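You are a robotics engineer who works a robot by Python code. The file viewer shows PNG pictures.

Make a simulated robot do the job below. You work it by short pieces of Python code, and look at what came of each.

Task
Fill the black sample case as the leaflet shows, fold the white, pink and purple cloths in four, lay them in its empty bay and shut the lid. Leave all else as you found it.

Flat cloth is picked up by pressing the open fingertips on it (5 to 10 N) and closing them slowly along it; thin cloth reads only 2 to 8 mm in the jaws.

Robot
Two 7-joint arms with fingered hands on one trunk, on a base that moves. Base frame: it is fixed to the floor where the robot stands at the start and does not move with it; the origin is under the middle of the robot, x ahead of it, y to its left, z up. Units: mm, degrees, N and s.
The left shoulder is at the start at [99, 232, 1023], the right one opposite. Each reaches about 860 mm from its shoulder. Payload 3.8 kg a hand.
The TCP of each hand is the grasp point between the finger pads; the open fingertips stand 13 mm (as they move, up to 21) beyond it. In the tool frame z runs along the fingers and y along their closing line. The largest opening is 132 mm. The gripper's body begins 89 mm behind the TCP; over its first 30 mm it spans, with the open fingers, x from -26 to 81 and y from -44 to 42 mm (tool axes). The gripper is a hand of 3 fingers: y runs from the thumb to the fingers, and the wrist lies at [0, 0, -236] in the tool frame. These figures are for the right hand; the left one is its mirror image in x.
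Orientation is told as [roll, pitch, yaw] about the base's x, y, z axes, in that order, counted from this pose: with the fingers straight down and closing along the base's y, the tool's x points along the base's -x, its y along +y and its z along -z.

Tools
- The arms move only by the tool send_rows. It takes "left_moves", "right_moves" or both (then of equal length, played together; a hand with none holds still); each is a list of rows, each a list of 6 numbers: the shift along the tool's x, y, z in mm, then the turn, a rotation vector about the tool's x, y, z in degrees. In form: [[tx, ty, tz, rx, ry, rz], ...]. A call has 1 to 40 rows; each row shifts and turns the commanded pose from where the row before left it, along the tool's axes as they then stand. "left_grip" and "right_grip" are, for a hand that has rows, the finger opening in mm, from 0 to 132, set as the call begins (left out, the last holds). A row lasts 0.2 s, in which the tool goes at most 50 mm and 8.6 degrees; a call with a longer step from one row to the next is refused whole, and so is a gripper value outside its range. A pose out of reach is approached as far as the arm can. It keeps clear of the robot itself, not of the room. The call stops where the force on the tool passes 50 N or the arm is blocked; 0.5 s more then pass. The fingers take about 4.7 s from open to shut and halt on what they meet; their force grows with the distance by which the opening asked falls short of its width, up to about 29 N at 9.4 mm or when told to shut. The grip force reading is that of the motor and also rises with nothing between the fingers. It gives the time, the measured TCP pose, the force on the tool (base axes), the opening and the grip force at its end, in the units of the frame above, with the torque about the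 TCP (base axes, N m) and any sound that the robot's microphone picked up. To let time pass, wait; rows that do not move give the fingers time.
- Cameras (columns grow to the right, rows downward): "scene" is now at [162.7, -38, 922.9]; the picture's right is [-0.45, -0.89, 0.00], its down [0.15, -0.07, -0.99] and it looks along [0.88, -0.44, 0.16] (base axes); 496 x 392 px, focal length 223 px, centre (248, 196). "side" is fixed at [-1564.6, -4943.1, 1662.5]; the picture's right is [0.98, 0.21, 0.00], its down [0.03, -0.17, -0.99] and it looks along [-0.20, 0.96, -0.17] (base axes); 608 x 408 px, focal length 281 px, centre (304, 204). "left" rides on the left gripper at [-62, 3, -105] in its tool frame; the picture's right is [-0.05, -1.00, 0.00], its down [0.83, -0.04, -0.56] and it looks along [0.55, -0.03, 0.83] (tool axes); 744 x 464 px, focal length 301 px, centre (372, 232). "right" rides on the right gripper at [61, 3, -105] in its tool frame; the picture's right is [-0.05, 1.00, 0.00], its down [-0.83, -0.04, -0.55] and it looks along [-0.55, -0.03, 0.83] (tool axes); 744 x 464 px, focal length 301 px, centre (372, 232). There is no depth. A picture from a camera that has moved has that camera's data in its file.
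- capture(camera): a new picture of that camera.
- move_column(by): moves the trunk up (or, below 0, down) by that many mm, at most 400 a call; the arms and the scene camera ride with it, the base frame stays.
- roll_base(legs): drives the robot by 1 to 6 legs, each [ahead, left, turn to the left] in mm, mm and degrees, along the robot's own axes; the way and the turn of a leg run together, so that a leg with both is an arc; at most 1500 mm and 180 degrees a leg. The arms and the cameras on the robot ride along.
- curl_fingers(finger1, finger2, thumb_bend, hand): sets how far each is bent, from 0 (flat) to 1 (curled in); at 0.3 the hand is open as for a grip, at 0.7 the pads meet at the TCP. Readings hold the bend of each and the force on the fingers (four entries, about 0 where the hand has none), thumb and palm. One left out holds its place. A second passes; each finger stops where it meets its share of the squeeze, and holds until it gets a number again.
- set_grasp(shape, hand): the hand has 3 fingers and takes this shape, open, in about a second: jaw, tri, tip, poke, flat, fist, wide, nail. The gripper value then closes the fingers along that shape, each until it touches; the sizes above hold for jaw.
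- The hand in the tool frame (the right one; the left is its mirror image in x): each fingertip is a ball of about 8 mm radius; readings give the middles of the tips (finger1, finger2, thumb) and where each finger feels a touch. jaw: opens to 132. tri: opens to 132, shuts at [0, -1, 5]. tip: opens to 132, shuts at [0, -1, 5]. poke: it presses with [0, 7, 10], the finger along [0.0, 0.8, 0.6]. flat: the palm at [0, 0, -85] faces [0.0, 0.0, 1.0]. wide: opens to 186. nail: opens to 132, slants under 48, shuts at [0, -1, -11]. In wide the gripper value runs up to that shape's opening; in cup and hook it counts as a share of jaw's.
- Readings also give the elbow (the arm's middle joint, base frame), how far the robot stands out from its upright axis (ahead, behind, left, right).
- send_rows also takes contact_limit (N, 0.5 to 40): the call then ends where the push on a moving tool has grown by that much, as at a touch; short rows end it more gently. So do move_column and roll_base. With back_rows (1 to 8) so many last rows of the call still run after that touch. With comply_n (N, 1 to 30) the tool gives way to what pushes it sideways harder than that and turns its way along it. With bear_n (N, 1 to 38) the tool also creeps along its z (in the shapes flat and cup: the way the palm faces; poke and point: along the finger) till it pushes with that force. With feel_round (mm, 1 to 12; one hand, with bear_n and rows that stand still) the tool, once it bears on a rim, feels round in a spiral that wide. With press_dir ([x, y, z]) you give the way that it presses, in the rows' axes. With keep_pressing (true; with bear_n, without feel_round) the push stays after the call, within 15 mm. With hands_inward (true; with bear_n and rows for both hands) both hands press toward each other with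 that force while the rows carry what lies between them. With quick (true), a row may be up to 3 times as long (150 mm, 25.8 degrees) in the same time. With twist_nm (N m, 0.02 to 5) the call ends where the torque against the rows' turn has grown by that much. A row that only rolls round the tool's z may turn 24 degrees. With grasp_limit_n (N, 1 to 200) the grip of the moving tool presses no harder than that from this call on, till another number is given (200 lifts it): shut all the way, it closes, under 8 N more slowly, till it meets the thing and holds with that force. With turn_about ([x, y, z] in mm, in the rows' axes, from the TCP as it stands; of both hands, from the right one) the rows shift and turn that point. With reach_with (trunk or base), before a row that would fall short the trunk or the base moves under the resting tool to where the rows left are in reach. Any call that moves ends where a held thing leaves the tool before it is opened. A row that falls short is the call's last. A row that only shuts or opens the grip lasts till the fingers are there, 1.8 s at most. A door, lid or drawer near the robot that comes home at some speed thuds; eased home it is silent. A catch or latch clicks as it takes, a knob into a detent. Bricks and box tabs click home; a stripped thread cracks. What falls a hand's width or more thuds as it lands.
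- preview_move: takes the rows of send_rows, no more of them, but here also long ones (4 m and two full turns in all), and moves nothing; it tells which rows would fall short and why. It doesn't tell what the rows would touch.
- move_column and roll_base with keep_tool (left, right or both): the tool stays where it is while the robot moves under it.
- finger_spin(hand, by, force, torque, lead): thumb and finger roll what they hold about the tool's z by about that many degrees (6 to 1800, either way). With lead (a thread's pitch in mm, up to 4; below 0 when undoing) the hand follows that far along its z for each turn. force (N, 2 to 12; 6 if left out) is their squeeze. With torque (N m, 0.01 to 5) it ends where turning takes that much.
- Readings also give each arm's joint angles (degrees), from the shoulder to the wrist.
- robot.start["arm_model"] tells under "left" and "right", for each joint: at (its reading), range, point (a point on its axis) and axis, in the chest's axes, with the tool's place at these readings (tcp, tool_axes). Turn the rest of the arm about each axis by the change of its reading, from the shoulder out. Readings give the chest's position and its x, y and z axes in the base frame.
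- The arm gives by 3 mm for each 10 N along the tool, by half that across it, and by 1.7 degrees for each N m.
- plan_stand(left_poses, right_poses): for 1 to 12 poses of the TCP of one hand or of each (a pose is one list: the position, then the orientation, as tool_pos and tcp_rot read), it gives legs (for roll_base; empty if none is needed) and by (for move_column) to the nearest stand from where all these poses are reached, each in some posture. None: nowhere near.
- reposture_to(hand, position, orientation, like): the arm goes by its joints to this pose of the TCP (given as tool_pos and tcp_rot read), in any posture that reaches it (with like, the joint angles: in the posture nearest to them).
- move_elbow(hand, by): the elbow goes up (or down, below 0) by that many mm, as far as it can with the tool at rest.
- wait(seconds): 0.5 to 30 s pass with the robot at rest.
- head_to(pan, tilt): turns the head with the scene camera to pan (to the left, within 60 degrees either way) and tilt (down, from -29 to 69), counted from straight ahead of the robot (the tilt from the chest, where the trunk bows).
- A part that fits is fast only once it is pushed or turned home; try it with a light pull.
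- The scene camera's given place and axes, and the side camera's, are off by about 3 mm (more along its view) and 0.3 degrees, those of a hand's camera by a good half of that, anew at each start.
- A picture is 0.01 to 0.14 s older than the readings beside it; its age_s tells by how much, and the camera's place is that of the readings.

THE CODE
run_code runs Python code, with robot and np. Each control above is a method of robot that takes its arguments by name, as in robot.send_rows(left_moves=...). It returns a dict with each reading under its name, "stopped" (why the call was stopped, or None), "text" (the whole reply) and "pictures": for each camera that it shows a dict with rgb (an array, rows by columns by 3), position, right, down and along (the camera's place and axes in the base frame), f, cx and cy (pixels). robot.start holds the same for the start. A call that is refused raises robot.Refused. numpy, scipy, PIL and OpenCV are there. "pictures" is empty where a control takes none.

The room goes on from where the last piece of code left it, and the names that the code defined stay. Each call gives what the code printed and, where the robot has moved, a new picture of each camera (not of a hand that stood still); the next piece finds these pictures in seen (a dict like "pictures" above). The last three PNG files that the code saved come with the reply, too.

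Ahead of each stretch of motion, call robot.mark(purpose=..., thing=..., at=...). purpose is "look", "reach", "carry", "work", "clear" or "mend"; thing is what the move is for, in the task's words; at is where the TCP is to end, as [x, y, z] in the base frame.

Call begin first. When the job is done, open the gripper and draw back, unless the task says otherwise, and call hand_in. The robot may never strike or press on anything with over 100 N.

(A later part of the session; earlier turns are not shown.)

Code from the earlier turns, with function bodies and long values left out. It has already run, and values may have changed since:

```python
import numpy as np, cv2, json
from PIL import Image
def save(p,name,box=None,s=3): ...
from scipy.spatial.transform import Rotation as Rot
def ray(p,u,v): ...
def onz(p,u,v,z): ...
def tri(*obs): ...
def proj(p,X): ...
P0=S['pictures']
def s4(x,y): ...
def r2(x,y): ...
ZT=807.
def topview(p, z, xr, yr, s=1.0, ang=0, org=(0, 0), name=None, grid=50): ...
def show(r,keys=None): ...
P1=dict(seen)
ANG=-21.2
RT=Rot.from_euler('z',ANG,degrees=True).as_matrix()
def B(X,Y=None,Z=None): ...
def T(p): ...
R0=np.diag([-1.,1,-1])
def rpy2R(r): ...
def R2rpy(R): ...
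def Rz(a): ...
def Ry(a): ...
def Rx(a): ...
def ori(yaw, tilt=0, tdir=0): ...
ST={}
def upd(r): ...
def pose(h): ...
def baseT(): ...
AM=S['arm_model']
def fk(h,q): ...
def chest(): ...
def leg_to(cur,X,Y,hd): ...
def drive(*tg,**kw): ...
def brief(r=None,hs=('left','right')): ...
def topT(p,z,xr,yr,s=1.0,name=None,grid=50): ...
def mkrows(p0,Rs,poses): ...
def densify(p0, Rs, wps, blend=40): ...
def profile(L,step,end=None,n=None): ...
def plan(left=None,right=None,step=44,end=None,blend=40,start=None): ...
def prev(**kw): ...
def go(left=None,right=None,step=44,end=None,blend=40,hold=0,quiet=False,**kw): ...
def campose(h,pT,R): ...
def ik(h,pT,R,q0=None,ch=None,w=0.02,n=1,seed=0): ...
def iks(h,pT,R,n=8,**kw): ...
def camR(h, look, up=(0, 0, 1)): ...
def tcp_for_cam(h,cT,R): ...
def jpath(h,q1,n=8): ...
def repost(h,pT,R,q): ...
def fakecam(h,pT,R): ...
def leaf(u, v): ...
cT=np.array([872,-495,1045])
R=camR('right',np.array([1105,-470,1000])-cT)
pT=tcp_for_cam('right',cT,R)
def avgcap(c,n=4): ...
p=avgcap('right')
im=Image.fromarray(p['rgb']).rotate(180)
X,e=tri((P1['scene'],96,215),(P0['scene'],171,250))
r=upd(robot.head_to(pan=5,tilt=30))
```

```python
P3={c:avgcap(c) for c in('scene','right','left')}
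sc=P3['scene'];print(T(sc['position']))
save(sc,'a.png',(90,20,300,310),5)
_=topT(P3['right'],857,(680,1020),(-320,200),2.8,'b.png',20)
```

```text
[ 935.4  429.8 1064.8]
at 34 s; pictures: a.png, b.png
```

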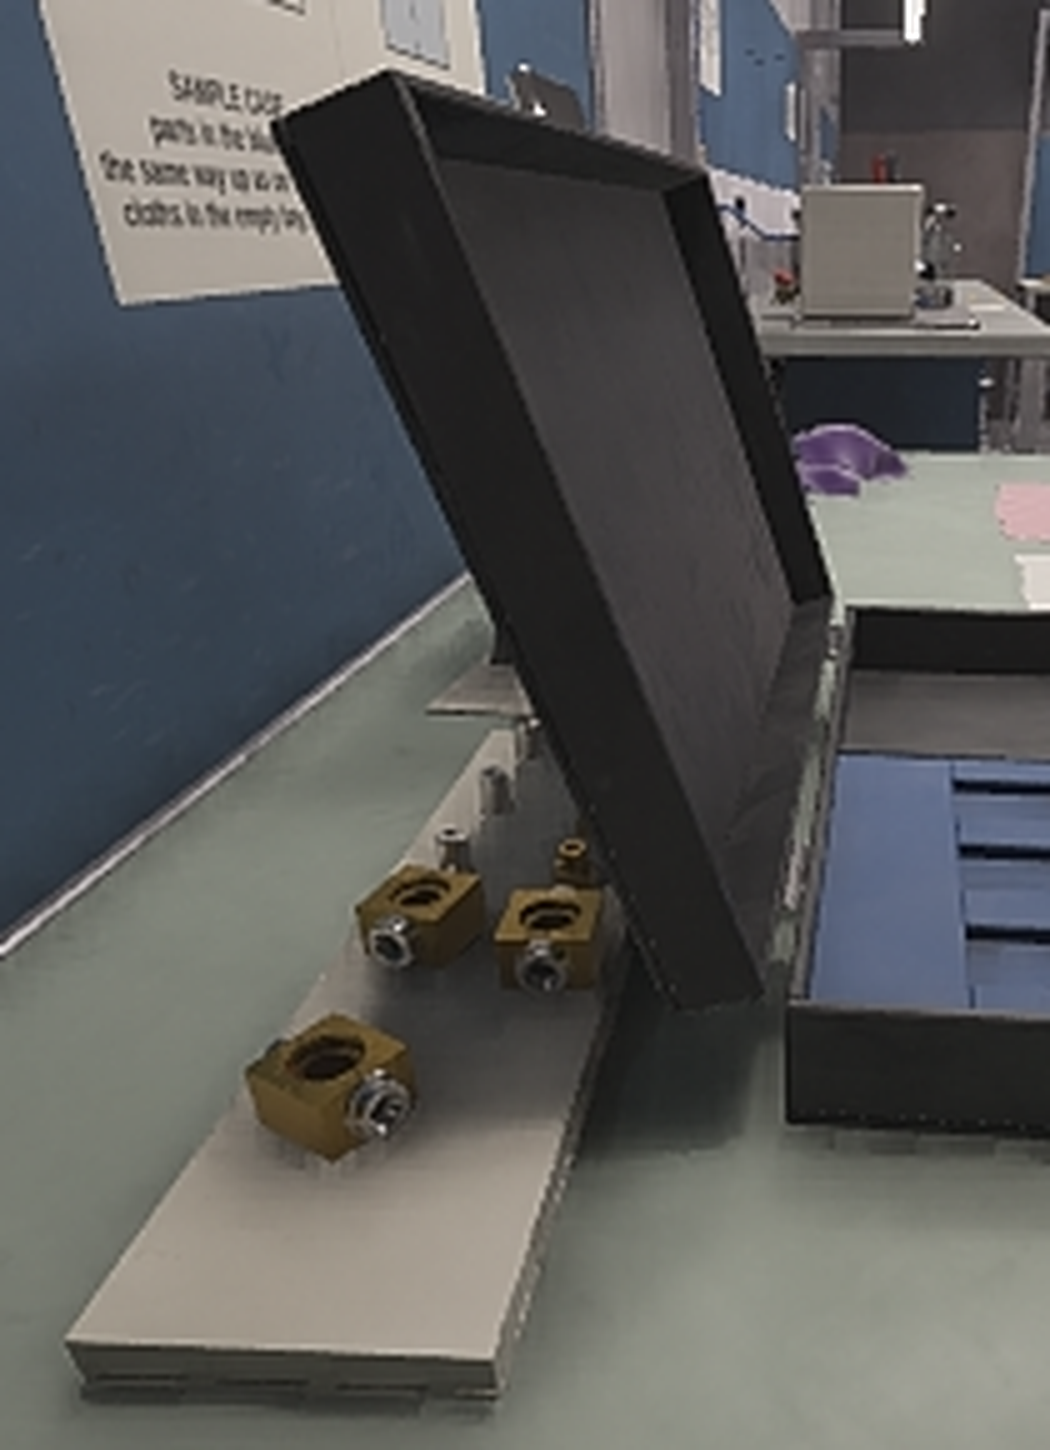

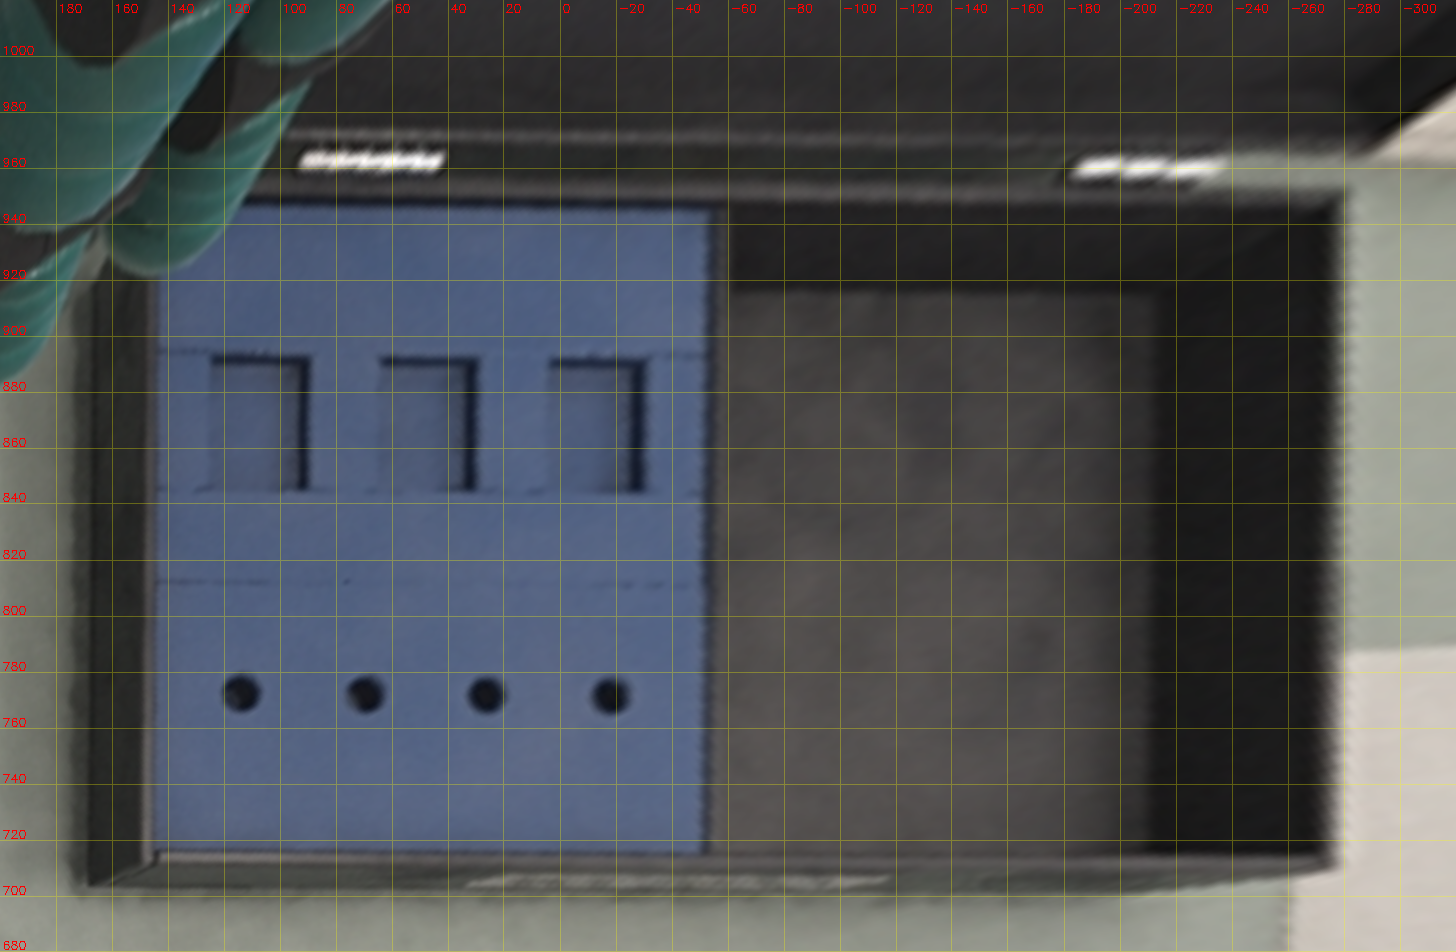

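```python
def onY(p,u,v,Y):
    o,d=ray(p,u,v);o=T(o);d=T(d);return o+d*(Y-o[1])/d[1]
def onzT(p,u,v,z): return T(onz(p,u,v,z))
def s5(x,y):return (sc,90+x/5,20+y/5)
for n,xy in dict(lid_back_top=(272,120),lid_lip_top=(392,70),lid_back_bot=(678,1010),lid_lip_bot=(762,995),case_back_top=(786,1003),case_back_bot=(790,1122)).items(): print(n,onY(*s5(*xy),150))
print('tab',onY(*s5(515,68),-35))
for n,xy in dict(bNL=(66,1340),bNR=(495,1358),bFL=(492,730)).items(): print(n,onzT(*s5(*xy),819))
print('board bottom',onzT(*s5(497,1395),807),onzT(*s5(82,1385),807))
for n,xy in dict(v1=(328,1055),v2=(420,888),v3=(550,912)).items(): print(n,onzT(*s5(*xy),845))
for n,xy in dict(p1=(450,832),p2=(490,770),p3=(527,722),n1=(571,845)).items(): print(n,onzT(*s5(*xy),847))
print(tri((P3['left'],220,75),s5(66,1340))[0]@RT,tri((P3['left'],292,75),s5(495,1358))[0]@RT)
print(tri((P3['left'],225,5),s5(328,1055))[0]@RT)
```

```text
lid_back_top [1070.1  150.  1086.3]
lid_lip_top [1042.   150.  1094.8]
lid_back_bot [993.6 150.  853.7]
lid_lip_bot [966.9 150.  861.1]
case_back_top [959.5 150.  858.4]
case_back_bot [958.2 150.  809.8]
tab [1068.7  -35.  1114.9]
bNL [1136.2  256.5  819. ]
bNR [1024.7  252.7  819. ]
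bFL [1154.5 -151.8  819. ]
board bottom [1025.2  254.6  807. ] [1133.2  260.6  807. ]
v1 [1100.1  170.3  845. ]
v2 [1109.3   68.6  845. ]
v3 [1054.1   81.9  845. ]
p1 [1112.2   25.4  847. ]
p2 [1115.2  -37.5  847. ]
p3 [1114.9  -97.6  847. ]
n1 [1058.5   32.7  847. ]
[1135.4  258.7  822. ] [1025.5  253.6  820.3]
[1099.4  172.8  847.3]
at 34 s; pictures: none, as the robot has not moved
```

```python
def drawpts(p,pts,box,s,name,base=False):
    im=np.array(Image.fromarray(p['rgb']).crop(box).resize((int((box[2]-box[0])*s),int((box[3]-box[1])*s)),Image.LANCZOS))
    for q in pts:
        u=(proj(p,q if base else B(q))-box[:2])*s;cv2.circle(im,(int(u[0]),int(u[1])),2,(255,0,0),-1)
    if name: Image.fromarray(im).save(name)
    return im
g=[(x,0,z) for x in(-200,0,100,200,300) for z in(0,400,600,750,807,1000)]
a=drawpts(P0['side'],g,(425,160,500,265),7,None,True);b=drawpts(P1['side'],g,(425,160,500,265),7,None,True)
Image.fromarray(np.hstack([a,b])).save('a.png')
for n,xy in dict(a=(245,1072),b=(333,1015),c=(412,1042),d=(322,1112)).items(): print('v1',n,onzT(*s5(*xy),847))
for n,xy in dict(a=(357,910),b=(412,866),c=(480,876),d=(440,922)).items(): print('v2',n,onzT(*s5(*xy),847))
for n,xy in dict(a=(497,938),b=(515,888),c=(602,890),d=(592,940)).items(): print('v3',n,onzT(*s5(*xy),847))
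```

```text
v1 a [1120.   182.4  847. ]
v1 b [1105.9  152.9  847. ]
v1 c [1075.3  164.3  847. ]
v1 d [1089.1  197.7  847. ]
v2 a [1125.2   89.5  847. ]
v2 b [1117.2   55.2  847. ]
v2 c [1087.6   60.9  847. ]
v2 d [1091.4   95.2  847. ]
v3 a [1067.2  104.   847. ]
v3 b [1071.2   68.9  847. ]
v3 c [1037.4   67.6  847. ]
v3 d [1033.   102.5  847. ]
at 34 s; pictures: a.png
```

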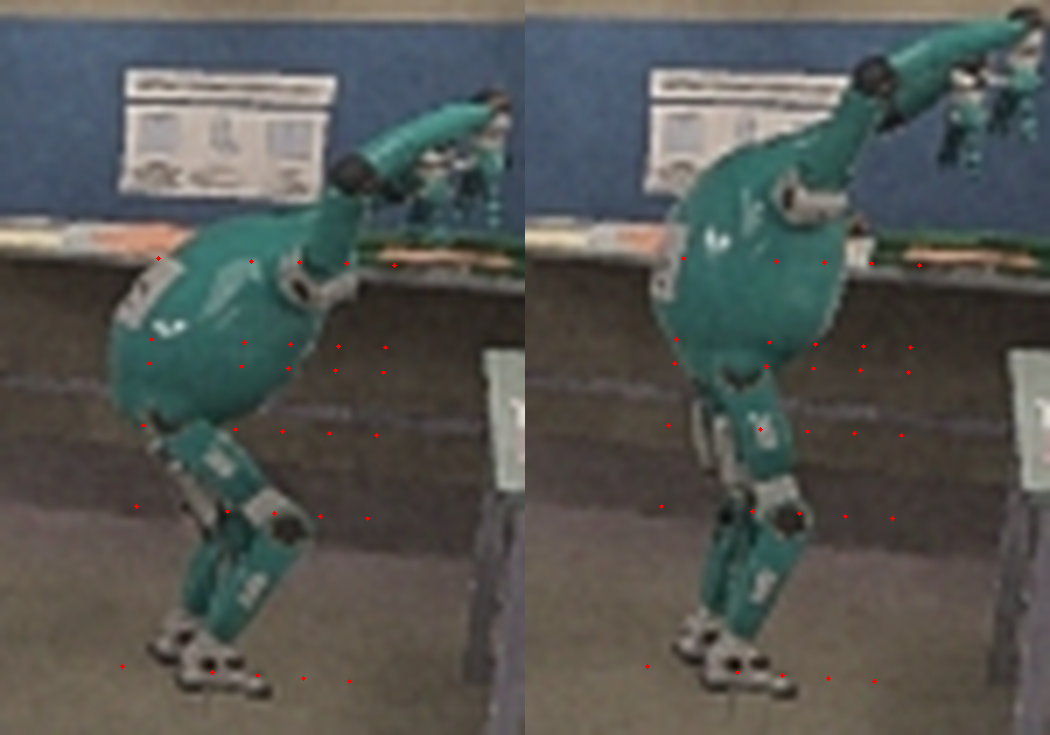

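```python
def jac(h,q):
    m=AM[h];R=np.eye(3);t=np.zeros(3);pts=[];ax=[]
    for i in range(7):
        p=np.array(m['point'][i]);a=np.array(m['axis'][i]);a=a/np.linalg.norm(a)
        pts.append(R@p+t);ax.append(R@a)
        Ri=cv2.Rodrigues(a*np.radians(q[i]-m['at'][i]))[0]
        t=t+R@(p-Ri@p);R=R@Ri
    P=R@np.array(m['tcp'])+t;pts=np.array(pts);ax=np.array(ax)
    return P,R@np.array(m['tool_axes']).T,np.vstack([np.cross(ax,P-pts).T,ax.T*200]),pts
def follow(h,q,poses,ch):
    c,C=ch;q=np.array(q,float);rg=np.array(AM[h]['range']);out=[]
    for p,R in poses:
        pc=C.T@(p-c);Rc=C.T@R
        for it in range(12):
            P,Q,J,pts=jac(h,q);e=np.r_[pc-P,Rot.from_matrix(Rc@Q.T).as_rotvec()*200]
            if np.linalg.norm(e)<0.3:break
            for _ in range(3):
                dq=np.degrees(J.T@np.linalg.solve(J@J.T+25*np.eye(6),e))
                bad=((q+dq>rg[:,1])&(q>=rg[:,1]-.01))|((q+dq<rg[:,0])&(q<=rg[:,0]+.01))
                if not bad.any():break
                J=J.copy();J[:,bad]=0
            q=np.clip(q+dq*min(1,10/np.abs(dq).max()),rg[:,0],rg[:,1])
        out.append((q.copy(),np.linalg.norm(e)))
    return out
def chest_at(X,Y,hd,x=-16.3,z=1182.4,bow=7.5):
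    Rr=Rz(hd+ANG);return B(X,Y,0)+Rr@np.array([x,0,z]),Rr@Ry(bow)
ch=chest_at(216.1,-331.2,0.2);q=[97.9,52.6,-78.9,77.2,-93.8,62.1,116.1]
P,Q,_=fk('right',q);p0=ch[0]+ch[1]@P;Q=ch[1]@Q
for tgt,obs in [(((989.6,-482.4,1015.3),RT@rpy2R([-2.7,-45.7,10.2])),[93.9,36.4,-81.0,50.9,-110.0,45.4,126.2]),(((620,-590,1090),ori(30,10,0)),[105.0,84.3,-77.3,120.5,-76.8,85.8,119.1])]:
    f,L=densify(p0,Q,[tgt]);o=follow('right',q,[f(u) for u in np.linspace(0,L,20)],ch);print(o[-1],obs);q=obs;p0,Q=f(L)
print(chest(),chest_at(*baseT()))
```

```text
(array([  94. ,   37.9,  -82.2,   52.7, -109.9,   45.1,  127.4]), np.float64(0.14846953804312674)) [93.9, 36.4, -81.0, 50.9, -110.0, 45.4, 126.2]
(array([104.4,  85.4, -77.4, 120.9, -76.7,  85.5, 118.7]), np.float64(0.22382911668800357)) [105.0, 84.3, -77.3, 120.5, -76.8, 85.8, 119.1]
(array([1098.6,  264.1, 1181.6]), array([[-0.4,  0.9, -0. ],
       [-0.9, -0.4, -0.1],
       [-0.1,  0. ,  1. ]])) (array([1096.9,  265. , 1182.4]), array([[-0.4,  0.9, -0. ],
       [-0.9, -0.4, -0.1],
       [-0.1,  0. ,  1. ]]))
at 34 s; pictures: none, as the robot has not moved
```

```python
def boxd(P,c,hs,Rb=np.eye(3)):
    d=np.abs((P-c)@Rb)-hs;return np.linalg.norm(np.maximum(d,0),axis=-1)+np.minimum(d.max(-1),0)
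RL=Ry(18.2)
OBS={'lid':(np.array([1018,-70,974.]),np.array([15,220,123.]),RL),'tab':(np.array([1064,-68,1103.]),np.array([5,32,16.]),RL),
 'wall':(np.array([1465,0,1000.]),np.array([100,3000,1500.]),np.eye(3)),'post':(np.array([1315,292,1200.]),np.array([28,24,1200.]),np.eye(3)),
 'panel':(np.array([1320,-430,1100.]),np.array([20,720,320.]),np.eye(3)),'leaflet':(np.array([1110,-400,940.]),np.array([100,215,133.]),np.eye(3))}
def spheres(h,q,ch,op=50):
    c,C=ch;P,Q,J,pts=jac(h,q);sg=1 if h=='right' else -1;o=op/2
    L=[(pts[1]+(pts[3]-pts[1])*t,55,'upper') for t in(.5,.75,1)]+[(pts[3]+(pts[5]-pts[3])*t,52-8*t,'fore') for t in np.linspace(.1,1,9)]
    for v,r,n in [((0,0,-110),45,'palm'),((0,0,-150),42,'palm'),((0,0,-195),38,'palm'),((62*sg,3,-112),22,'cam')]+[((x,s*y,z),r,'fing') for x,s in((12,1),(-12,1),(0,-1)) for y,z,r in((o+8,5,8),(o*.8+22,-22,12),(o*.55+30,-52,14))]:
        L.append((P+Q@np.array(v,float),r,n))
    return np.array([T(c+C@l[0]) for l in L]),np.array([l[1] for l in L]),[l[2] for l in L]
def clear(h,q,ch,op=50):
    P,r,n=spheres(h,q,ch,op);best=(1e9,)
    for k,o in OBS.items():
        d=boxd(P,*o)-r;i=int(d.argmin())
        if d[i]<best[0]:best=(round(float(d[i])),k,n[i])
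    return best
def simpath(h,q,wps,ch,op=50,ds=30,verbose=True,blend=40):
    P,Q,_,_=jac(h,q);p0=ch[0]+ch[1]@P;Q=ch[1]@Q;rg=np.array(AM[h]['range']);res=[]
    for w in wps:
        f,L=densify(p0,Q,[w]);o=follow(h,q,[f(u) for u in np.linspace(0,L,int(L/ds)+2)[1:]],ch);q=o[-1][0];p0,Q=f(L)
        cl=min(clear(h,a[0],ch,op) for a in o);mg=min(np.min(np.minimum(a[0]-rg[:,0],rg[:,1]-a[0])) for a in o);err=max(a[1] for a in o)
        res.append((cl,mg,err))
        if verbose: print(np.array(w[0],float),'err %.0f'%err,'margin %.0f'%mg,cl,'q',q.round(),'elb',T(ch[0]+ch[1]@jac(h,q)[3][3]).round())
    return q,res
def lean(yaw,tx,ty):
    # wrist leans toward +X' by tx and toward +Y' by ty
    return RT@Rx(-ty)@Ry(tx)@Rz(yaw)@R0
print(T(lean(0,20,10)[:,2]))
seq=[((1100,172,930),lean(-23,0,0)),((1100,172,840),None),((1090,215,930),None),((930,215,930),lean(0,0,0)),((868,-13,910),None),((868,-13,870),None),((930,215,930),None),((1130,200,930),lean(40,10,10)),((1106,75,900),lean(80,8,10)),((1106,75,840),None),((1120,200,930),lean(40,10,10)),((930,215,930),lean(0,0,0)),((868,107,870),None),((930,215,930),None),((1130,200,930),lean(0,20,10)),((1100,-110,900),lean(0,24,10)),((1064,-110,845),None)]
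for st in [(760,500,-90),(800,500,-90),(820,500,-100)]:
    ch=chest_at(*st);print('STAND',st)
    for e,q,el,m in iks('left',*seq[0],ch=ch,n=6)[:0]:pass
    q,_=simpath('left',ST['left_joint angles'],seq,ch)
```

```text
[-0.3 -0.2 -0.9]
STAND (760, 500, -90)
 err 0.0 q [ 68.8  95.4 -69.7 129.  -88.3  74.3  27.4] elb [1302.2  377.4 1246. ] margin 15
 err 19.0 q [-29.5 147.    7.2 119.9 136.9 -34.8 172. ] elb [1186.8  348.4 1397.6] margin 0
 err 47.8 q [ 129.4   87.8 -147.   115.1  121.   -52.3  172. ] elb [1261.2  348.7 1337.8] margin 0
[1100.  172.  930.] err 0 margin 4 (-43, 'post', 'upper') q [ 65.  95. -66. 129. -88.  75.  27.] elb [1303.  378. 1241.]
[1100.  172.  840.] err 0 margin 16 (-27, 'post', 'fore') q [  57.   88.  -72.  125. -101.   67.   30.] elb [1301.  358. 1196.]
[1090.  215.  930.] err 0 margin 6 (-20, 'post', 'fore') q [ 64. 100. -66. 138. -90.  73.  32.] elb [1307.  401. 1254.]
[930. 215. 930.] err 0 margin 3 (-46, 'post', 'upper') q [ 75.  66. -67. 140. -95.  88.  90.] elb [1227.  246. 1180.]
[868. -13. 910.] err 0 margin 10 (13, 'lid', 'fore') q [ 83.  41. -70.  82. -96.  88.  58.] elb [1104.  170. 1161.]
[868. -13. 870.] err 0 margin 29 (-12, 'lid', 'fore') q [ 80.  39. -72.  80. -98.  84.  57.] elb [1101.  172. 1140.]
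[930. 215. 930.] err 0 margin 4 (-11, 'lid', 'fore') q [ 75.  66. -67. 140. -95.  88.  90.] elb [1227.  246. 1180.]
[1130.  200.  930.] err 0 margin 2 (-40, 'post', 'upper') q [ 53. 115. -66. 135. -83.  48.  74.] elb [1304.  469. 1299.]
[1106.   75.  900.] err 0 margin 12 (-35, 'post', 'fore') q [ 60.  88. -63. 113. -91.  62. 119.] elb [1299.  356. 1208.]
[1106.   75.  840.] err 0 margin 32 (-41, 'post', 'fore') q [ 55.  84. -67. 110. -97.  56. 120.] elb [1296.  346. 1179.]
[1120.  200.  930.] err 0 margin 8 (-32, 'post', 'fore') q [ 53. 114. -65. 136. -85.  49.  77.] elb [1305.  465. 1295.]
[930. 215. 930.] err 0 margin 2 (-43, 'post', 'upper') q [ 73.  65. -64. 140. -95.  90.  89.] elb [1227.  247. 1171.]
[868. 107. 870.] err 0 margin 10 (-21, 'lid', 'fore') q [  74.   48.  -70.  111. -103.   87.   78.] elb [1152.  198. 1127.]
[930. 215. 930.] err 0 margin 4 (-10, 'lid', 'fore') q [ 72.  65. -64. 140. -95.  90.  89.] elb [1227.  247. 1170.]
[1130.  200.  930.] err 0 margin 1 (-41, 'post', 'upper') q [ 47. 117. -65. 129. -63.  41.  12.] elb [1301.  476. 1306.]
[1100. -110.  900.] err 0 margin 20 (-49, 'post', 'fore') q [ 72.  57. -61.  50. -71.  73.  -1.] elb [1199.  225. 1146.]
[1064. -110.  845.] err 0 margin 44 (25, 'leaflet', 'fing') q [ 68.  52. -63.  50. -73.  67.   1.] elb [1183.  219. 1118.]
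STAND (800, 500, -90)
 err 0.0 q [ 77.2  90.  -76.8 131.3 -89.5  74.7  35.9] elb [1330.4  345.7 1244.8] margin 13
 err 31.7 q [-31.8 147.   12.4 120.7 139.3 -34.6 172. ] elb [1226.1  342.3 1393.5] margin 0
 err 56.0 q [ 129.1   80.3 -147.   115.5  127.6  -48.7  172. ] elb [1276.5  316.7 1350.6] margin 0
[1100.  172.  930.] err 0 margin 4 (-72, 'post', 'upper') q [ 69.  89. -67. 131. -90.  78.  36.] elb [1334.  348. 1228.]
[1100.  172.  840.] err 0 margin 13 (-51, 'post', 'fore') q [  60.   82.  -73.  127. -104.   71.   38.] elb [1329.  333. 1182.]
[1090.  215.  930.] err 0 margin 4 (-48, 'post', 'fore') q [ 67.  92. -67. 140. -92.  77.  42.] elb [1339.  365. 1236.]
[930. 215. 930.] err 0 margin 3 (-67, 'post', 'upper') q [ 78.  57. -69. 137. -95.  89.  96.] elb [1229.  214. 1172.]
[868. -13. 910.] err 0 margin 13 (12, 'lid', 'fore') q [ 86.  35. -71.  78. -95.  88.  60.] elb [1111.  161. 1162.]
[868. -13. 870.] err 0 margin 29 (-13, 'lid', 'fore') q [ 83.  33. -73.  77. -98.  84.  59.] elb [1108.  163. 1141.]
[930. 215. 930.] err 0 margin 7 (-11, 'lid', 'fore') q [ 78.  57. -69. 137. -95.  89.  96.] elb [1229.  214. 1173.]
[1130.  200.  930.] err 0 margin 1 (-71, 'post', 'upper') q [ 55. 110. -64. 139. -90.  52.  86.] elb [1348.  448. 1282.]
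[1106.   75.  900.] err 0 margin 7 (-58, 'post', 'fore') q [ 62.  84. -63. 116. -95.  65. 127.] elb [1331.  336. 1196.]
[1106.   75.  840.] err 0 margin 29 (-60, 'post', 'fore') q [  57.   80.  -66.  113. -102.   60.  127.] elb [1326.  328. 1167.]
[1120.  200.  930.] err 0 margin 4 (-57, 'post', 'fore') q [ 56. 108. -63. 140. -91.  53.  89.] elb [1349.  441. 1276.]
[930. 215. 930.] err 0 margin 1 (-69, 'post', 'upper') q [ 77.  57. -67. 137. -96.  91.  96.] elb [1229.  215. 1166.]
[868. 107. 870.] err 0 margin 12 (-22, 'lid', 'fore') q [  77.   41.  -73.  108. -102.   87.   81.] elb [1157.  180. 1129.]
[930. 215. 930.] err 0 margin 7 (-14, 'lid', 'fore') q [ 77.  57. -67. 137. -96.  91.  96.] elb [1229.  215. 1165.]
[1130.  200.  930.] err 0 margin 1 (-70, 'post', 'upper') q [ 49. 113. -63. 134. -72.  42.  26.] elb [1345.  463. 1293.]
[1100. -110.  900.] err 0 margin 15 (-71, 'post', 'upper') q [ 72.  56. -61.  56. -74.  71.   6.] elb [1235.  222. 1144.]
[1064. -110.  845.] err 0 margin 46 (15, 'panel', 'upper') q [ 69.  51. -63.  55. -76.  65.   8.] elb [1216.  215. 1116.]
STAND (820, 500, -100)
 err 0.0 q [ -35.8  125.2   27.3  134.1   99.   -54.8 -141.1] elb [1303.   313.5 1334.3] margin 10
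 err 0.0 q [ 35.8  97.4 -34.5 138.8 -90.2  78.7  42.2] elb [1352.5  321.3 1224.7] margin 5
 err 31.4 q [-19.  147.   -7.2 130.5 143.1 -27.3 172. ] elb [1219.5  304.9 1415.9] margin 0
[1100.  172.  930.] err 0 margin 3 (-70, 'panel', 'upper') q [ 65. 102. -68. 140. -90.  71.  42.] elb [1344.  317. 1261.]
[1100.  172.  840.] err 0 margin 5 (-72, 'post', 'fore') q [  55.   93.  -75.  135. -107.   65.   47.] elb [1339.  289. 1212.]
[1090.  215.  930.] err 8 margin 0 (-71, 'post', 'fore') q [ 13.  70.   0. 144. -96. 109.  45.] elb [1343.  340. 1073.]
[930. 215. 930.] err 12 margin 0 (-65, 'post', 'upper') q [  52.   48.  -40.  143. -101.  115.  102.] elb [1203.  186. 1047.]
[868. -13. 910.] err 0 margin 1 (-42, 'lid', 'fore') q [  67.   38.  -46.   88. -112.  104.   65.] elb [1119.  137. 1084.]
[868. -13. 870.] err 0 margin 13 (-52, 'lid', 'fore') q [  64.   37.  -48.   87. -115.  100.   63.] elb [1119.  144. 1066.]
[930. 215. 930.] err 0 margin 0 (-63, 'lid', 'fore') q [  52.   48.  -40.  143. -101.  115.  102.] elb [1202.  187. 1046.]
[1130.  200.  930.] err 17 margin 0 (-63, 'wall', 'upper') q [-64.  96.  54. 142. -95.  57.  92.] elb [1373.  437. 1259.]
[1106.   75.  900.] err 0 margin 1 (-75, 'post', 'upper') q [-65. 124.  50. 118. -86.  43. 132.] elb [1310.  296. 1297.]
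[1106.   75.  840.] err 0 margin 0 (-70, 'post', 'upper') q [-66. 135.  37. 115. -90.  27. 138.] elb [1275.  255. 1297.]
[1120.  200.  930.] err 0 margin 1 (-71, 'post', 'upper') q [-49.  94.  42. 143. -96.  61.  94.] elb [1377.  432. 1237.]
[930. 215. 930.] err 12 margin 0 (-64, 'post', 'upper') q [-66. 147.  71. 137. -87.  59.  97.] elb [1210.  212. 1313.]
[868. 107. 870.] err 85 margin 0 (-19, 'lid', 'cam') q [-66. 147.  60. 124. -87.  40.  82.] elb [1213.  211. 1308.]
[930. 215. 930.] err 68 margin 0 (-15, 'lid', 'cam') q [-66. 147.  71. 137. -87.  59.  97.] elb [1210.  212. 1313.]
[1130.  200.  930.] err 1 margin 0 (-75, 'post', 'upper') q [-66.  91.  53. 137. -83.  50.  35.] elb [1376.  466. 1251.]
[1100. -110.  900.] err 33 margin 0 (-77, 'post', 'upper') q [-66. 147.  35.  77. -10.  35. -14.] elb [1222.  213. 1299.]
[1064. -110.  845.] err 67 margin 0 (23, 'panel', 'upper') q [-66. 147.  34.  88. -13.  21. -11.] elb [1222.  213. 1299.]
at 34 s; pictures: none, as the robot has not moved
```

```python
seqA=[((1110,215,1020),lean(-23,0,0)),((1098,174,900),lean(-23,0,0)),((1098,174,840),None),((1080,215,920),None),((930,215,920),lean(0,0,0)),((868,-13,910),None),((868,-13,870),None),((930,215,920),None),((1120,200,920),lean(40,10,10)),((1106,75,890),lean(80,10,10)),((1106,75,840),None),((1110,200,920),lean(40,10,10)),((930,215,920),lean(0,0,0)),((868,107,870),None)]
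for st in [(690,590,-90),(690,560,-80)]:
    ch=chest_at(*st);print('STAND',st)
    q,_=simpath('left',ST['left_joint angles'],seqA,ch)
```

```text
STAND (690, 590, -90)
[1110.  215. 1020.] err 0 margin 3 (12, 'lid', 'fing') q [ 72. 100. -61. 111. -77.  86.   7.] elb [1233.  487. 1268.]
[1098.  174.  900.] err 0 margin 31 (-1, 'lid', 'palm') q [ 64.  87. -67. 104. -88.  75.   9.] elb [1224.  435. 1211.]
[1098.  174.  840.] err 0 margin 41 (-6, 'lid', 'fore') q [ 60.  83. -70. 101. -93.  69.   9.] elb [1220.  425. 1184.]
[1080.  215.  920.] err 0 margin 29 (-2, 'lid', 'fore') q [ 64.  93. -66. 115. -87.  75.  15.] elb [1232.  461. 1232.]
[930. 215. 920.] err 0 margin 22 (9, 'lid', 'fing') q [ 72.  73. -67. 122. -93.  84.  65.] elb [1185.  368. 1191.]
[868. -13. 910.] err 0 margin 28 (21, 'lid', 'cam') q [ 86.  36. -70.  53. -94.  87.  33.] elb [1007.  251. 1166.]
[868. -13. 870.] err 0 margin 30 (43, 'lid', 'fore') q [ 83.  34. -71.  50. -95.  83.  32.] elb [1000.  252. 1145.]
[930. 215. 920.] err 0 margin 22 (19, 'lid', 'cam') q [ 72.  73. -67. 122. -93.  84.  65.] elb [1185.  368. 1191.]
[1120.  200.  920.] err 0 margin 22 (6, 'lid', 'fing') q [ 55. 103. -64. 110. -76.  56.  59.] elb [1241.  509. 1254.]
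[1106.   75.  890.] err 0 margin 37 (29, 'lid', 'fing') q [ 64.  79. -66.  82. -81.  65.  95.] elb [1208.  401. 1184.]
[1106.   75.  840.] err 0 margin 53 (33, 'lid', 'fore') q [ 61.  75. -67.  79. -82.  60.  93.] elb [1202.  395. 1160.]
[1110.  200.  920.] err 0 margin 32 (33, 'lid', 'fore') q [ 55. 102. -63. 112. -77.  56.  61.] elb [1241.  506. 1252.]
[930. 215. 920.] err 0 margin 22 (6, 'lid', 'fing') q [ 71.  73. -65. 122. -93.  84.  65.] elb [1185.  368. 1187.]
[868. 107. 870.] err 0 margin 27 (29, 'lid', 'cam') q [ 75.  51. -70.  93. -99.  84.  57.] elb [1099.  294. 1143.]
STAND (690, 560, -80)
[1110.  215. 1020.] err 0 margin 3 (10, 'lid', 'fing') q [ 77.  87. -60. 109. -80.  91.   7.] elb [1235.  486. 1246.]
[1098.  174.  900.] err 0 margin 26 (-1, 'lid', 'palm') q [ 69.  75. -67. 101. -91.  80.   8.] elb [1223.  441. 1187.]
[1098.  174.  840.] err 0 margin 37 (-6, 'lid', 'fore') q [ 65.  72. -69.  98. -96.  75.   8.] elb [1218.  435. 1159.]
[1080.  215.  920.] err 0 margin 32 (-2, 'lid', 'fore') q [ 69.  81. -65. 112. -90.  81.  14.] elb [1233.  467. 1205.]
[930. 215. 920.] err 0 margin 24 (9, 'lid', 'fing') q [ 76.  62. -67. 120. -95.  87.  63.] elb [1182.  375. 1174.]
[868. -13. 910.] err 0 margin 27 (21, 'lid', 'cam') q [ 90.  24. -70.  46. -95.  87.  30.] elb [ 990.  259. 1164.]
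[868. -13. 870.] err 0 margin 30 (49, 'lid', 'cam') q [ 87.  22. -72.  43. -97.  83.  28.] elb [ 983.  261. 1144.]
[930. 215. 920.] err 0 margin 24 (19, 'lid', 'cam') q [ 76.  62. -68. 120. -95.  87.  63.] elb [1182.  375. 1175.]
[1120.  200.  920.] err 0 margin 24 (6, 'lid', 'fing') q [ 59.  90. -60. 108. -82.  64.  60.] elb [1247.  519. 1214.]
[1106.   75.  890.] err 0 margin 39 (29, 'lid', 'fing') q [ 69.  67. -64.  79. -86.  70.  94.] elb [1203.  406. 1160.]
[1106.   75.  840.] err 0 margin 47 (33, 'lid', 'fore') q [ 65.  64. -65.  76. -88.  65.  92.] elb [1196.  403. 1136.]
[1110.  200.  920.] err 0 margin 35 (33, 'lid', 'fore') q [ 59.  90. -60. 109. -83.  64.  62.] elb [1247.  517. 1213.]
[930. 215. 920.] err 0 margin 24 (6, 'lid', 'fing') q [ 76.  62. -67. 120. -95.  87.  63.] elb [1182.  375. 1173.]
[868. 107. 870.] err 0 margin 28 (29, 'lid', 'cam') q [  79.   41.  -72.   90. -100.   85.   55.] elb [1092.  302. 1137.]
at 34 s; pictures: none, as the robot has not moved
```

```python
robot.mark(purpose="reach",thing="first valve body",at=list(B(1098,174,840)))
r=drive((690,590,-90))
r=upd(robot.head_to(pan=28,tilt=28))
wp=[((1000,240,1090),lean(-40,0,0)),((1135,205,985),lean(-15,5,8))]
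q,res=simpath('left',ST['left_joint angles'],wp,chest(),op=100)
if min(a[0][0] for a in res)>8:
    r=go(left=wp,left_grip=70,blend=80)
    V1=avgcap('left');save(V1,'a.png',None,2)
```

```text
stopped None base [691.3 589.2 -90. ] stands out [460.0, 280.0, 310.0, 570.0]
[1000.  240. 1090.] err 0 margin 3 (68, 'post', 'upper') q [ 84.  91. -54. 121. -70.  98.  13.] elb [1217.  439. 1273.]
[1135.  205.  985.] err 0 margin 21 (3, 'lid', 'fing') q [ 65. 106. -63. 111. -75.  68.   6.] elb [1239.  519. 1275.]
at 38 s; pictures: scene, right, left, side
```

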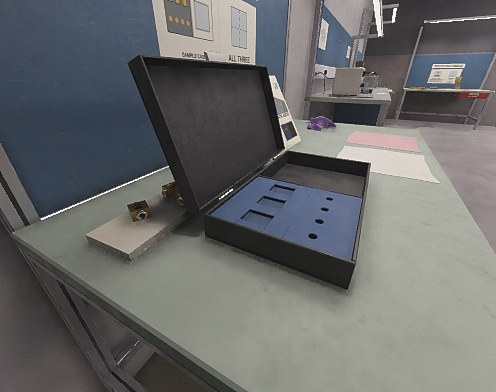

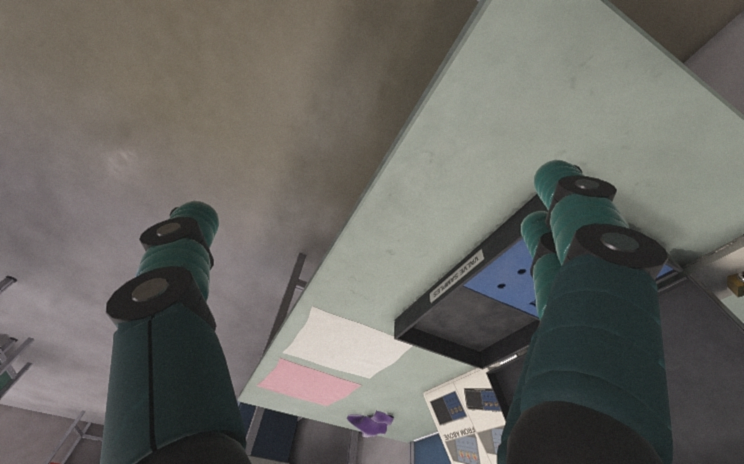

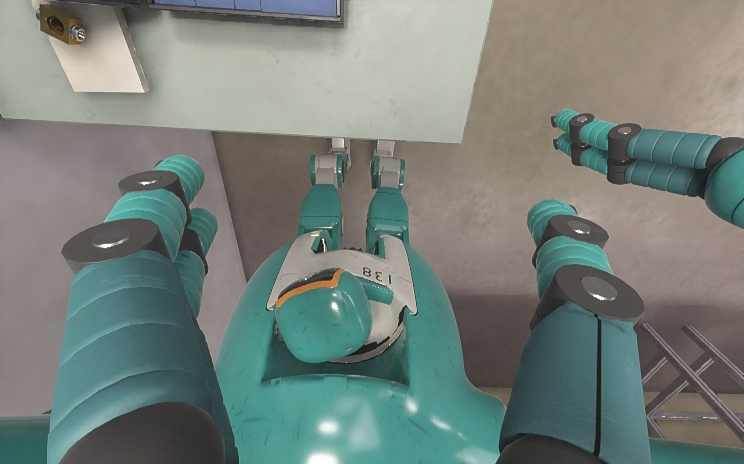

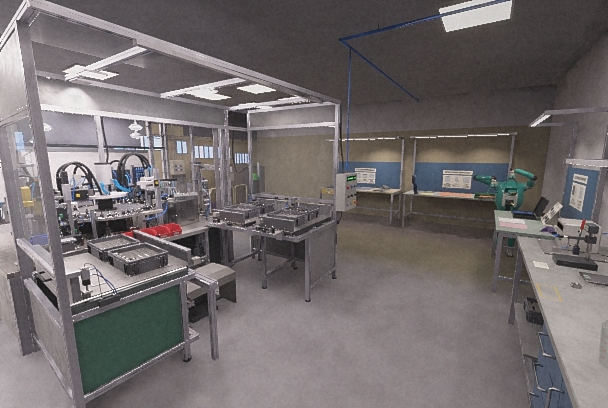

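```python
P4={c:avgcap(c) for c in('scene','left')}
wp=[((1030,268,1085),lean(-40,0,0)),((1140,215,975),lean(-15,5,5))]
q,res=simpath('left',ST['left_joint angles'],wp,chest(),op=80)
if min(a[0][0] for a in res)>15:
    r=go(left=wp,left_grip=70,blend=60)
    V1=avgcap('left');save(V1,'a.png',None,2)
```

```text
[1030.  268. 1085.] err 0 margin 3 (68, 'post', 'upper') q [ 80. 100. -53. 125. -68.  95.   8.] elb [1230.  487. 1283.]
[1140.  215.  975.] err 0 margin 20 (29, 'lid', 'fing') q [ 64. 106. -64. 110. -74.  70.   5.] elb [1239.  517. 1273.]
t 41.4 stopped None [("left joints allow a turn about the tool's z of", [170.0, -160.0])]
left T [1140.1  214.2  974.5] rpyT [ -6.2   3.5 -15.6] F [-0.8 -0.4  1.2] open 68.8 gf 0.0 ff [0.0, 0.1, 0.0, 0.0, 0.0, 0.0] q [79.4, 105.7, -81.2, 110.3, -74.4, 68.6, 4.6] elb [1237.3  515.4 1278.9]
at 41 s; pictures: scene, left, side, a.png
```

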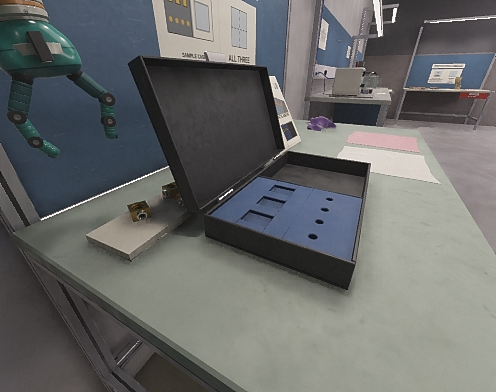

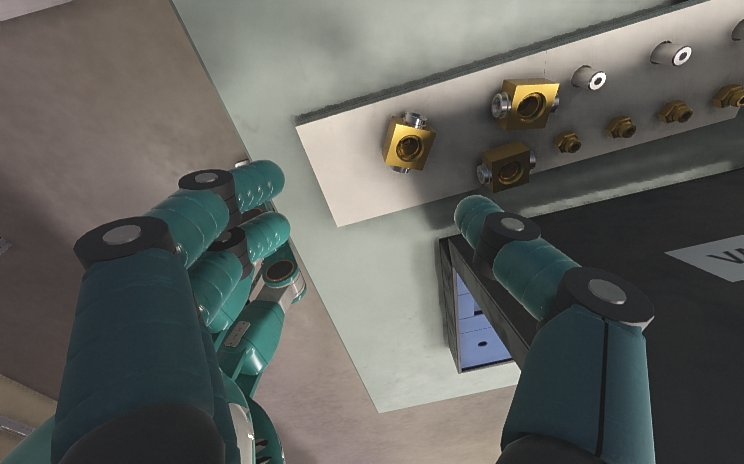

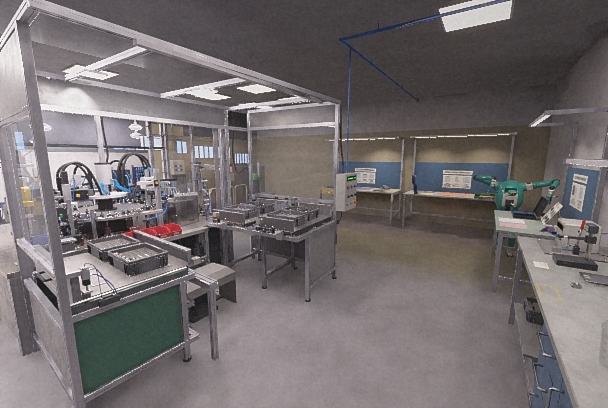

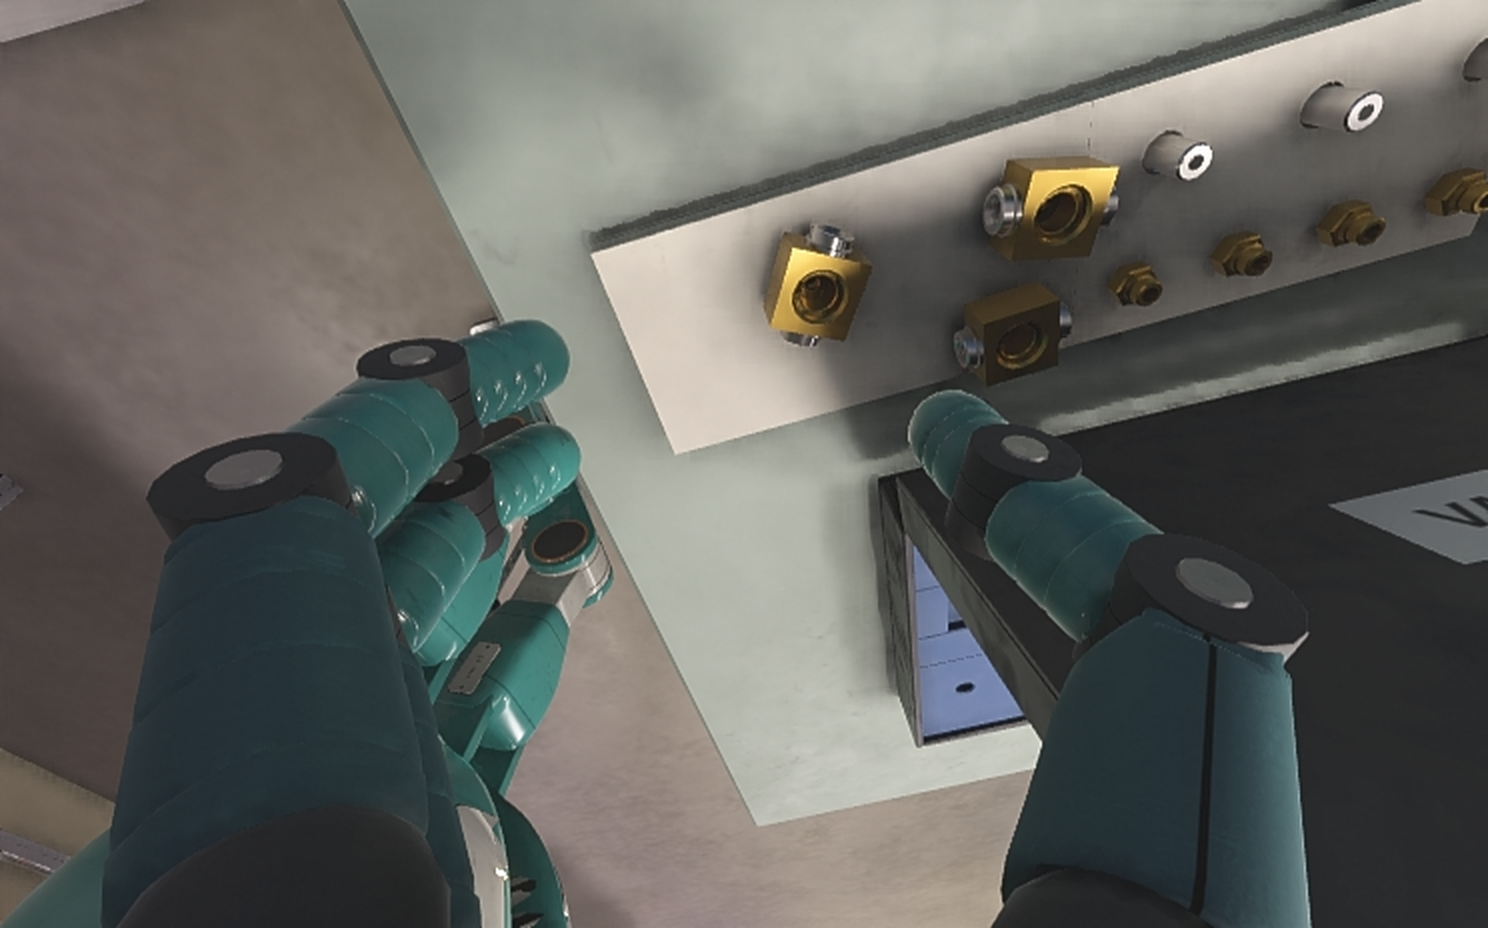

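```python
def triT(*o):
    X,e=tri(*o);return T(X),e
def v2_(x,y):return (V1,x/2,y/2)
for n,a,b in [('v1 a',(245,1072),(791,247)),('v1 b',(333,1015),(872,264)),('v1 c',(412,1042),(846,340)),('v1 d',(322,1112),(771,326)),('v3 a',(497,938),(983,323)),('v3 d',(592,940),(986,386)),('p1',(450,832),(1196,161)),('p2',(490,770),(1365,111)),('n1',(571,845),(1149,294)),('boardNL',(66,1340),(592,253)),('boardNR',(495,1358),(675,454))]:
    print(n,*triT(s5(*a),v2_(*b)))
def intool(h,p,u,v,x=None,y=None,z=None):
    tp,tR=pose(h);o,d=ray(p,u,v);o=tR.T@(o-tp);d=tR.T@d
    k,val=(0,x) if x is not None else (1,y) if y is not None else (2,z)
    return o+d*(val-o[k])/d[k]
print(ST['left_fingertips'],ST['left_bend'])
for n,uv,x in [('f dist',(410,355),-22),('f mid',(243,468),-24),('t dist',(1025,447),-10),('t mid',(1214,582),-12),('f tip',(530,360),-12),('t tip',(950,432),0)]:
    print(n,intool('left',V1,uv[0]/2,uv[1]/2,x=x))
_=topT(V1,847,(1010,1150),(-130,210),4.4,'a.png',10)
save(seen['scene'],'b.png',(0,0,160,170),6)
```

```text
v1 a [1124.4  181.8  843.3] [3.4, 3.4]
v1 b [1109.9  151.4  843. ] [3.0, 3.0]
v1 c [1078.8  164.7  843.4] [3.9, 3.9]
v1 d [1093.8  195.5  842. ] [3.0, 3.0]
v3 a [1070.4  104.4  843. ] [4.3, 4.3]
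v3 d [1036.3  101.4  842. ] [4.2, 4.2]
p1 [1116.8   22.4  841.3] [4.3, 4.3]
p2 [1119.4  -40.7  841.2] [4.5, 4.5]
n1 [1062.8   28.5  840.2] [4.6, 4.6]
boardNL [1135.3  260.4  821.9] [2.4, 2.4]
boardNR [1025.8  256.6  820.4] [3.1, 3.1]
[[-11.3, 42.2, 4.3], [11.8, 42.9, 5.1], [0.9, -43.2, 5.0]] [0.49, 0.49, 0.49]
f dist [-22.   51.1 -20.6]
f mid [-24.   52.2 -53.8]
t dist [-10.  -46.8 -19.1]
t mid [-12.  -56.2 -52.1]
f tip [-12.   41.2   1.3]
t tip [  0.  -42.7   2.3]
at 41 s; pictures: a.png, b.png
```

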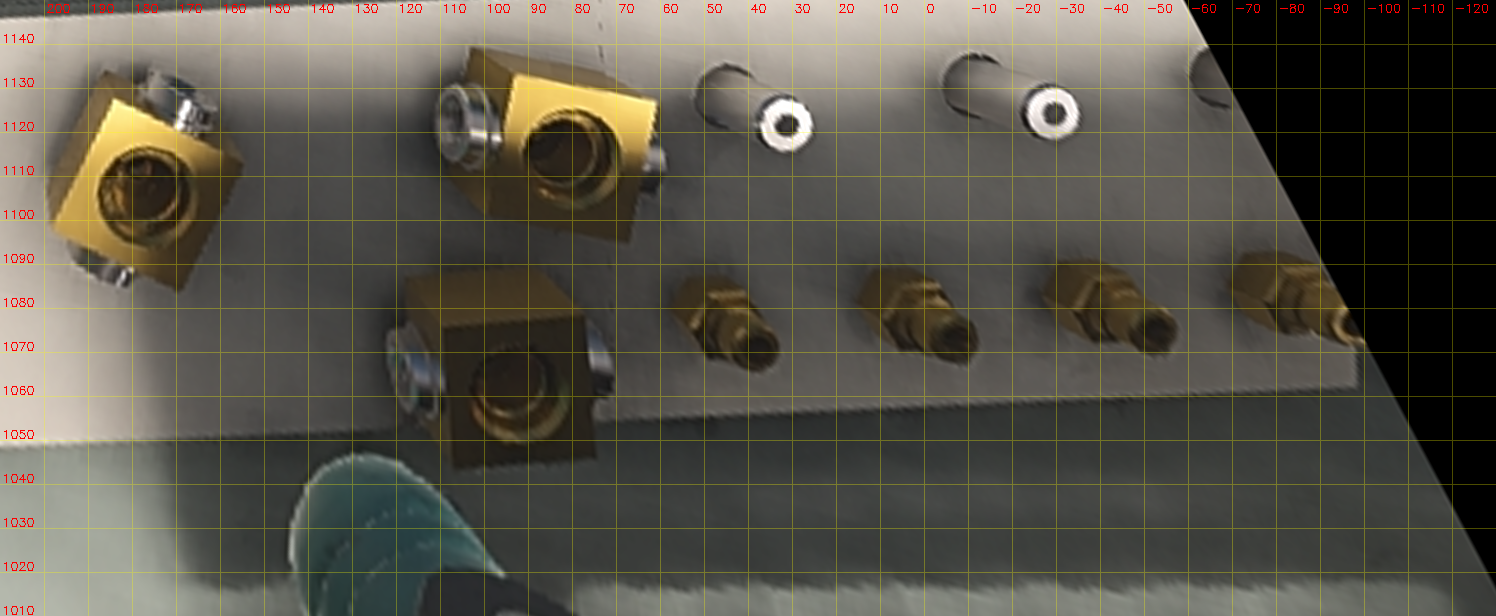

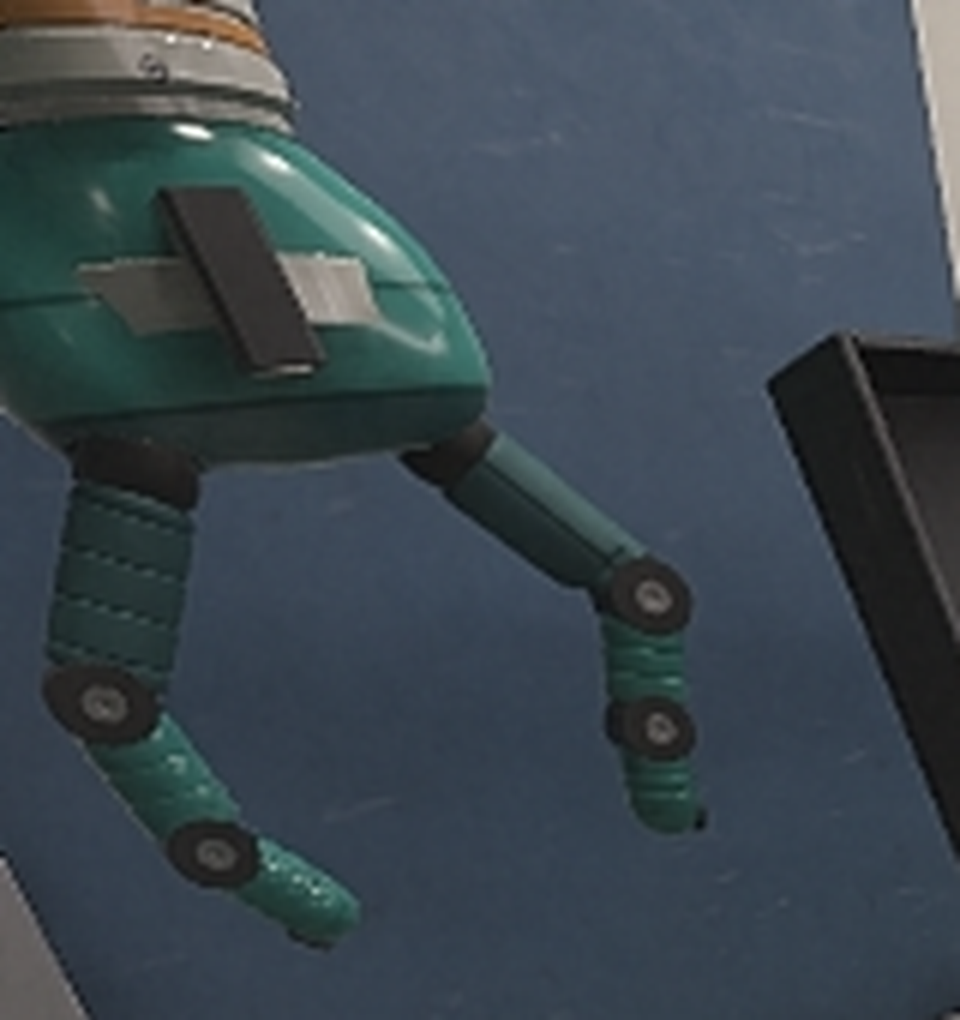

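```python
Rv1=ori(-26,8,154)
wp=[((1108,175,882),Rv1)]
q,res=simpath('left',ST['left_joint angles'],wp,chest(),op=60)
r=go(left=wp,left_grip=50)
V2=avgcap('left')
a=topT(V1,843,(1020,1150),(10,210),4.5,None,10);b=topT(V2,843,(1020,1150),(10,210),4.5,None,10)
Image.fromarray(np.vstack([a,b])).save('a.png')
```

```text
[1108.  175.  882.] err 0 margin 37 (26, 'lid', 'palm') q [ 75.  87. -85.  96. -74.  68.  -6.] elb [1219.  426. 1227.]
t 42.7 stopped None [("left joints allow a turn about the tool's z of", [160.0, -180.0])]
left T [1107.5  175.2  882.9] rpyT [  0.1   8.1 -25.9] F [-0.5 -0.6  0.9] open 49.0 gf 0.1 ff [0.1, 0.0, 0.1, 0.0, 0.0, 0.0] q [76.2, 87.6, -86.2, 95.8, -74.0, 67.7, -5.9] elb [1218.9  424.7 1228.9]
at 43 s; pictures: scene, left, side, a.png
```

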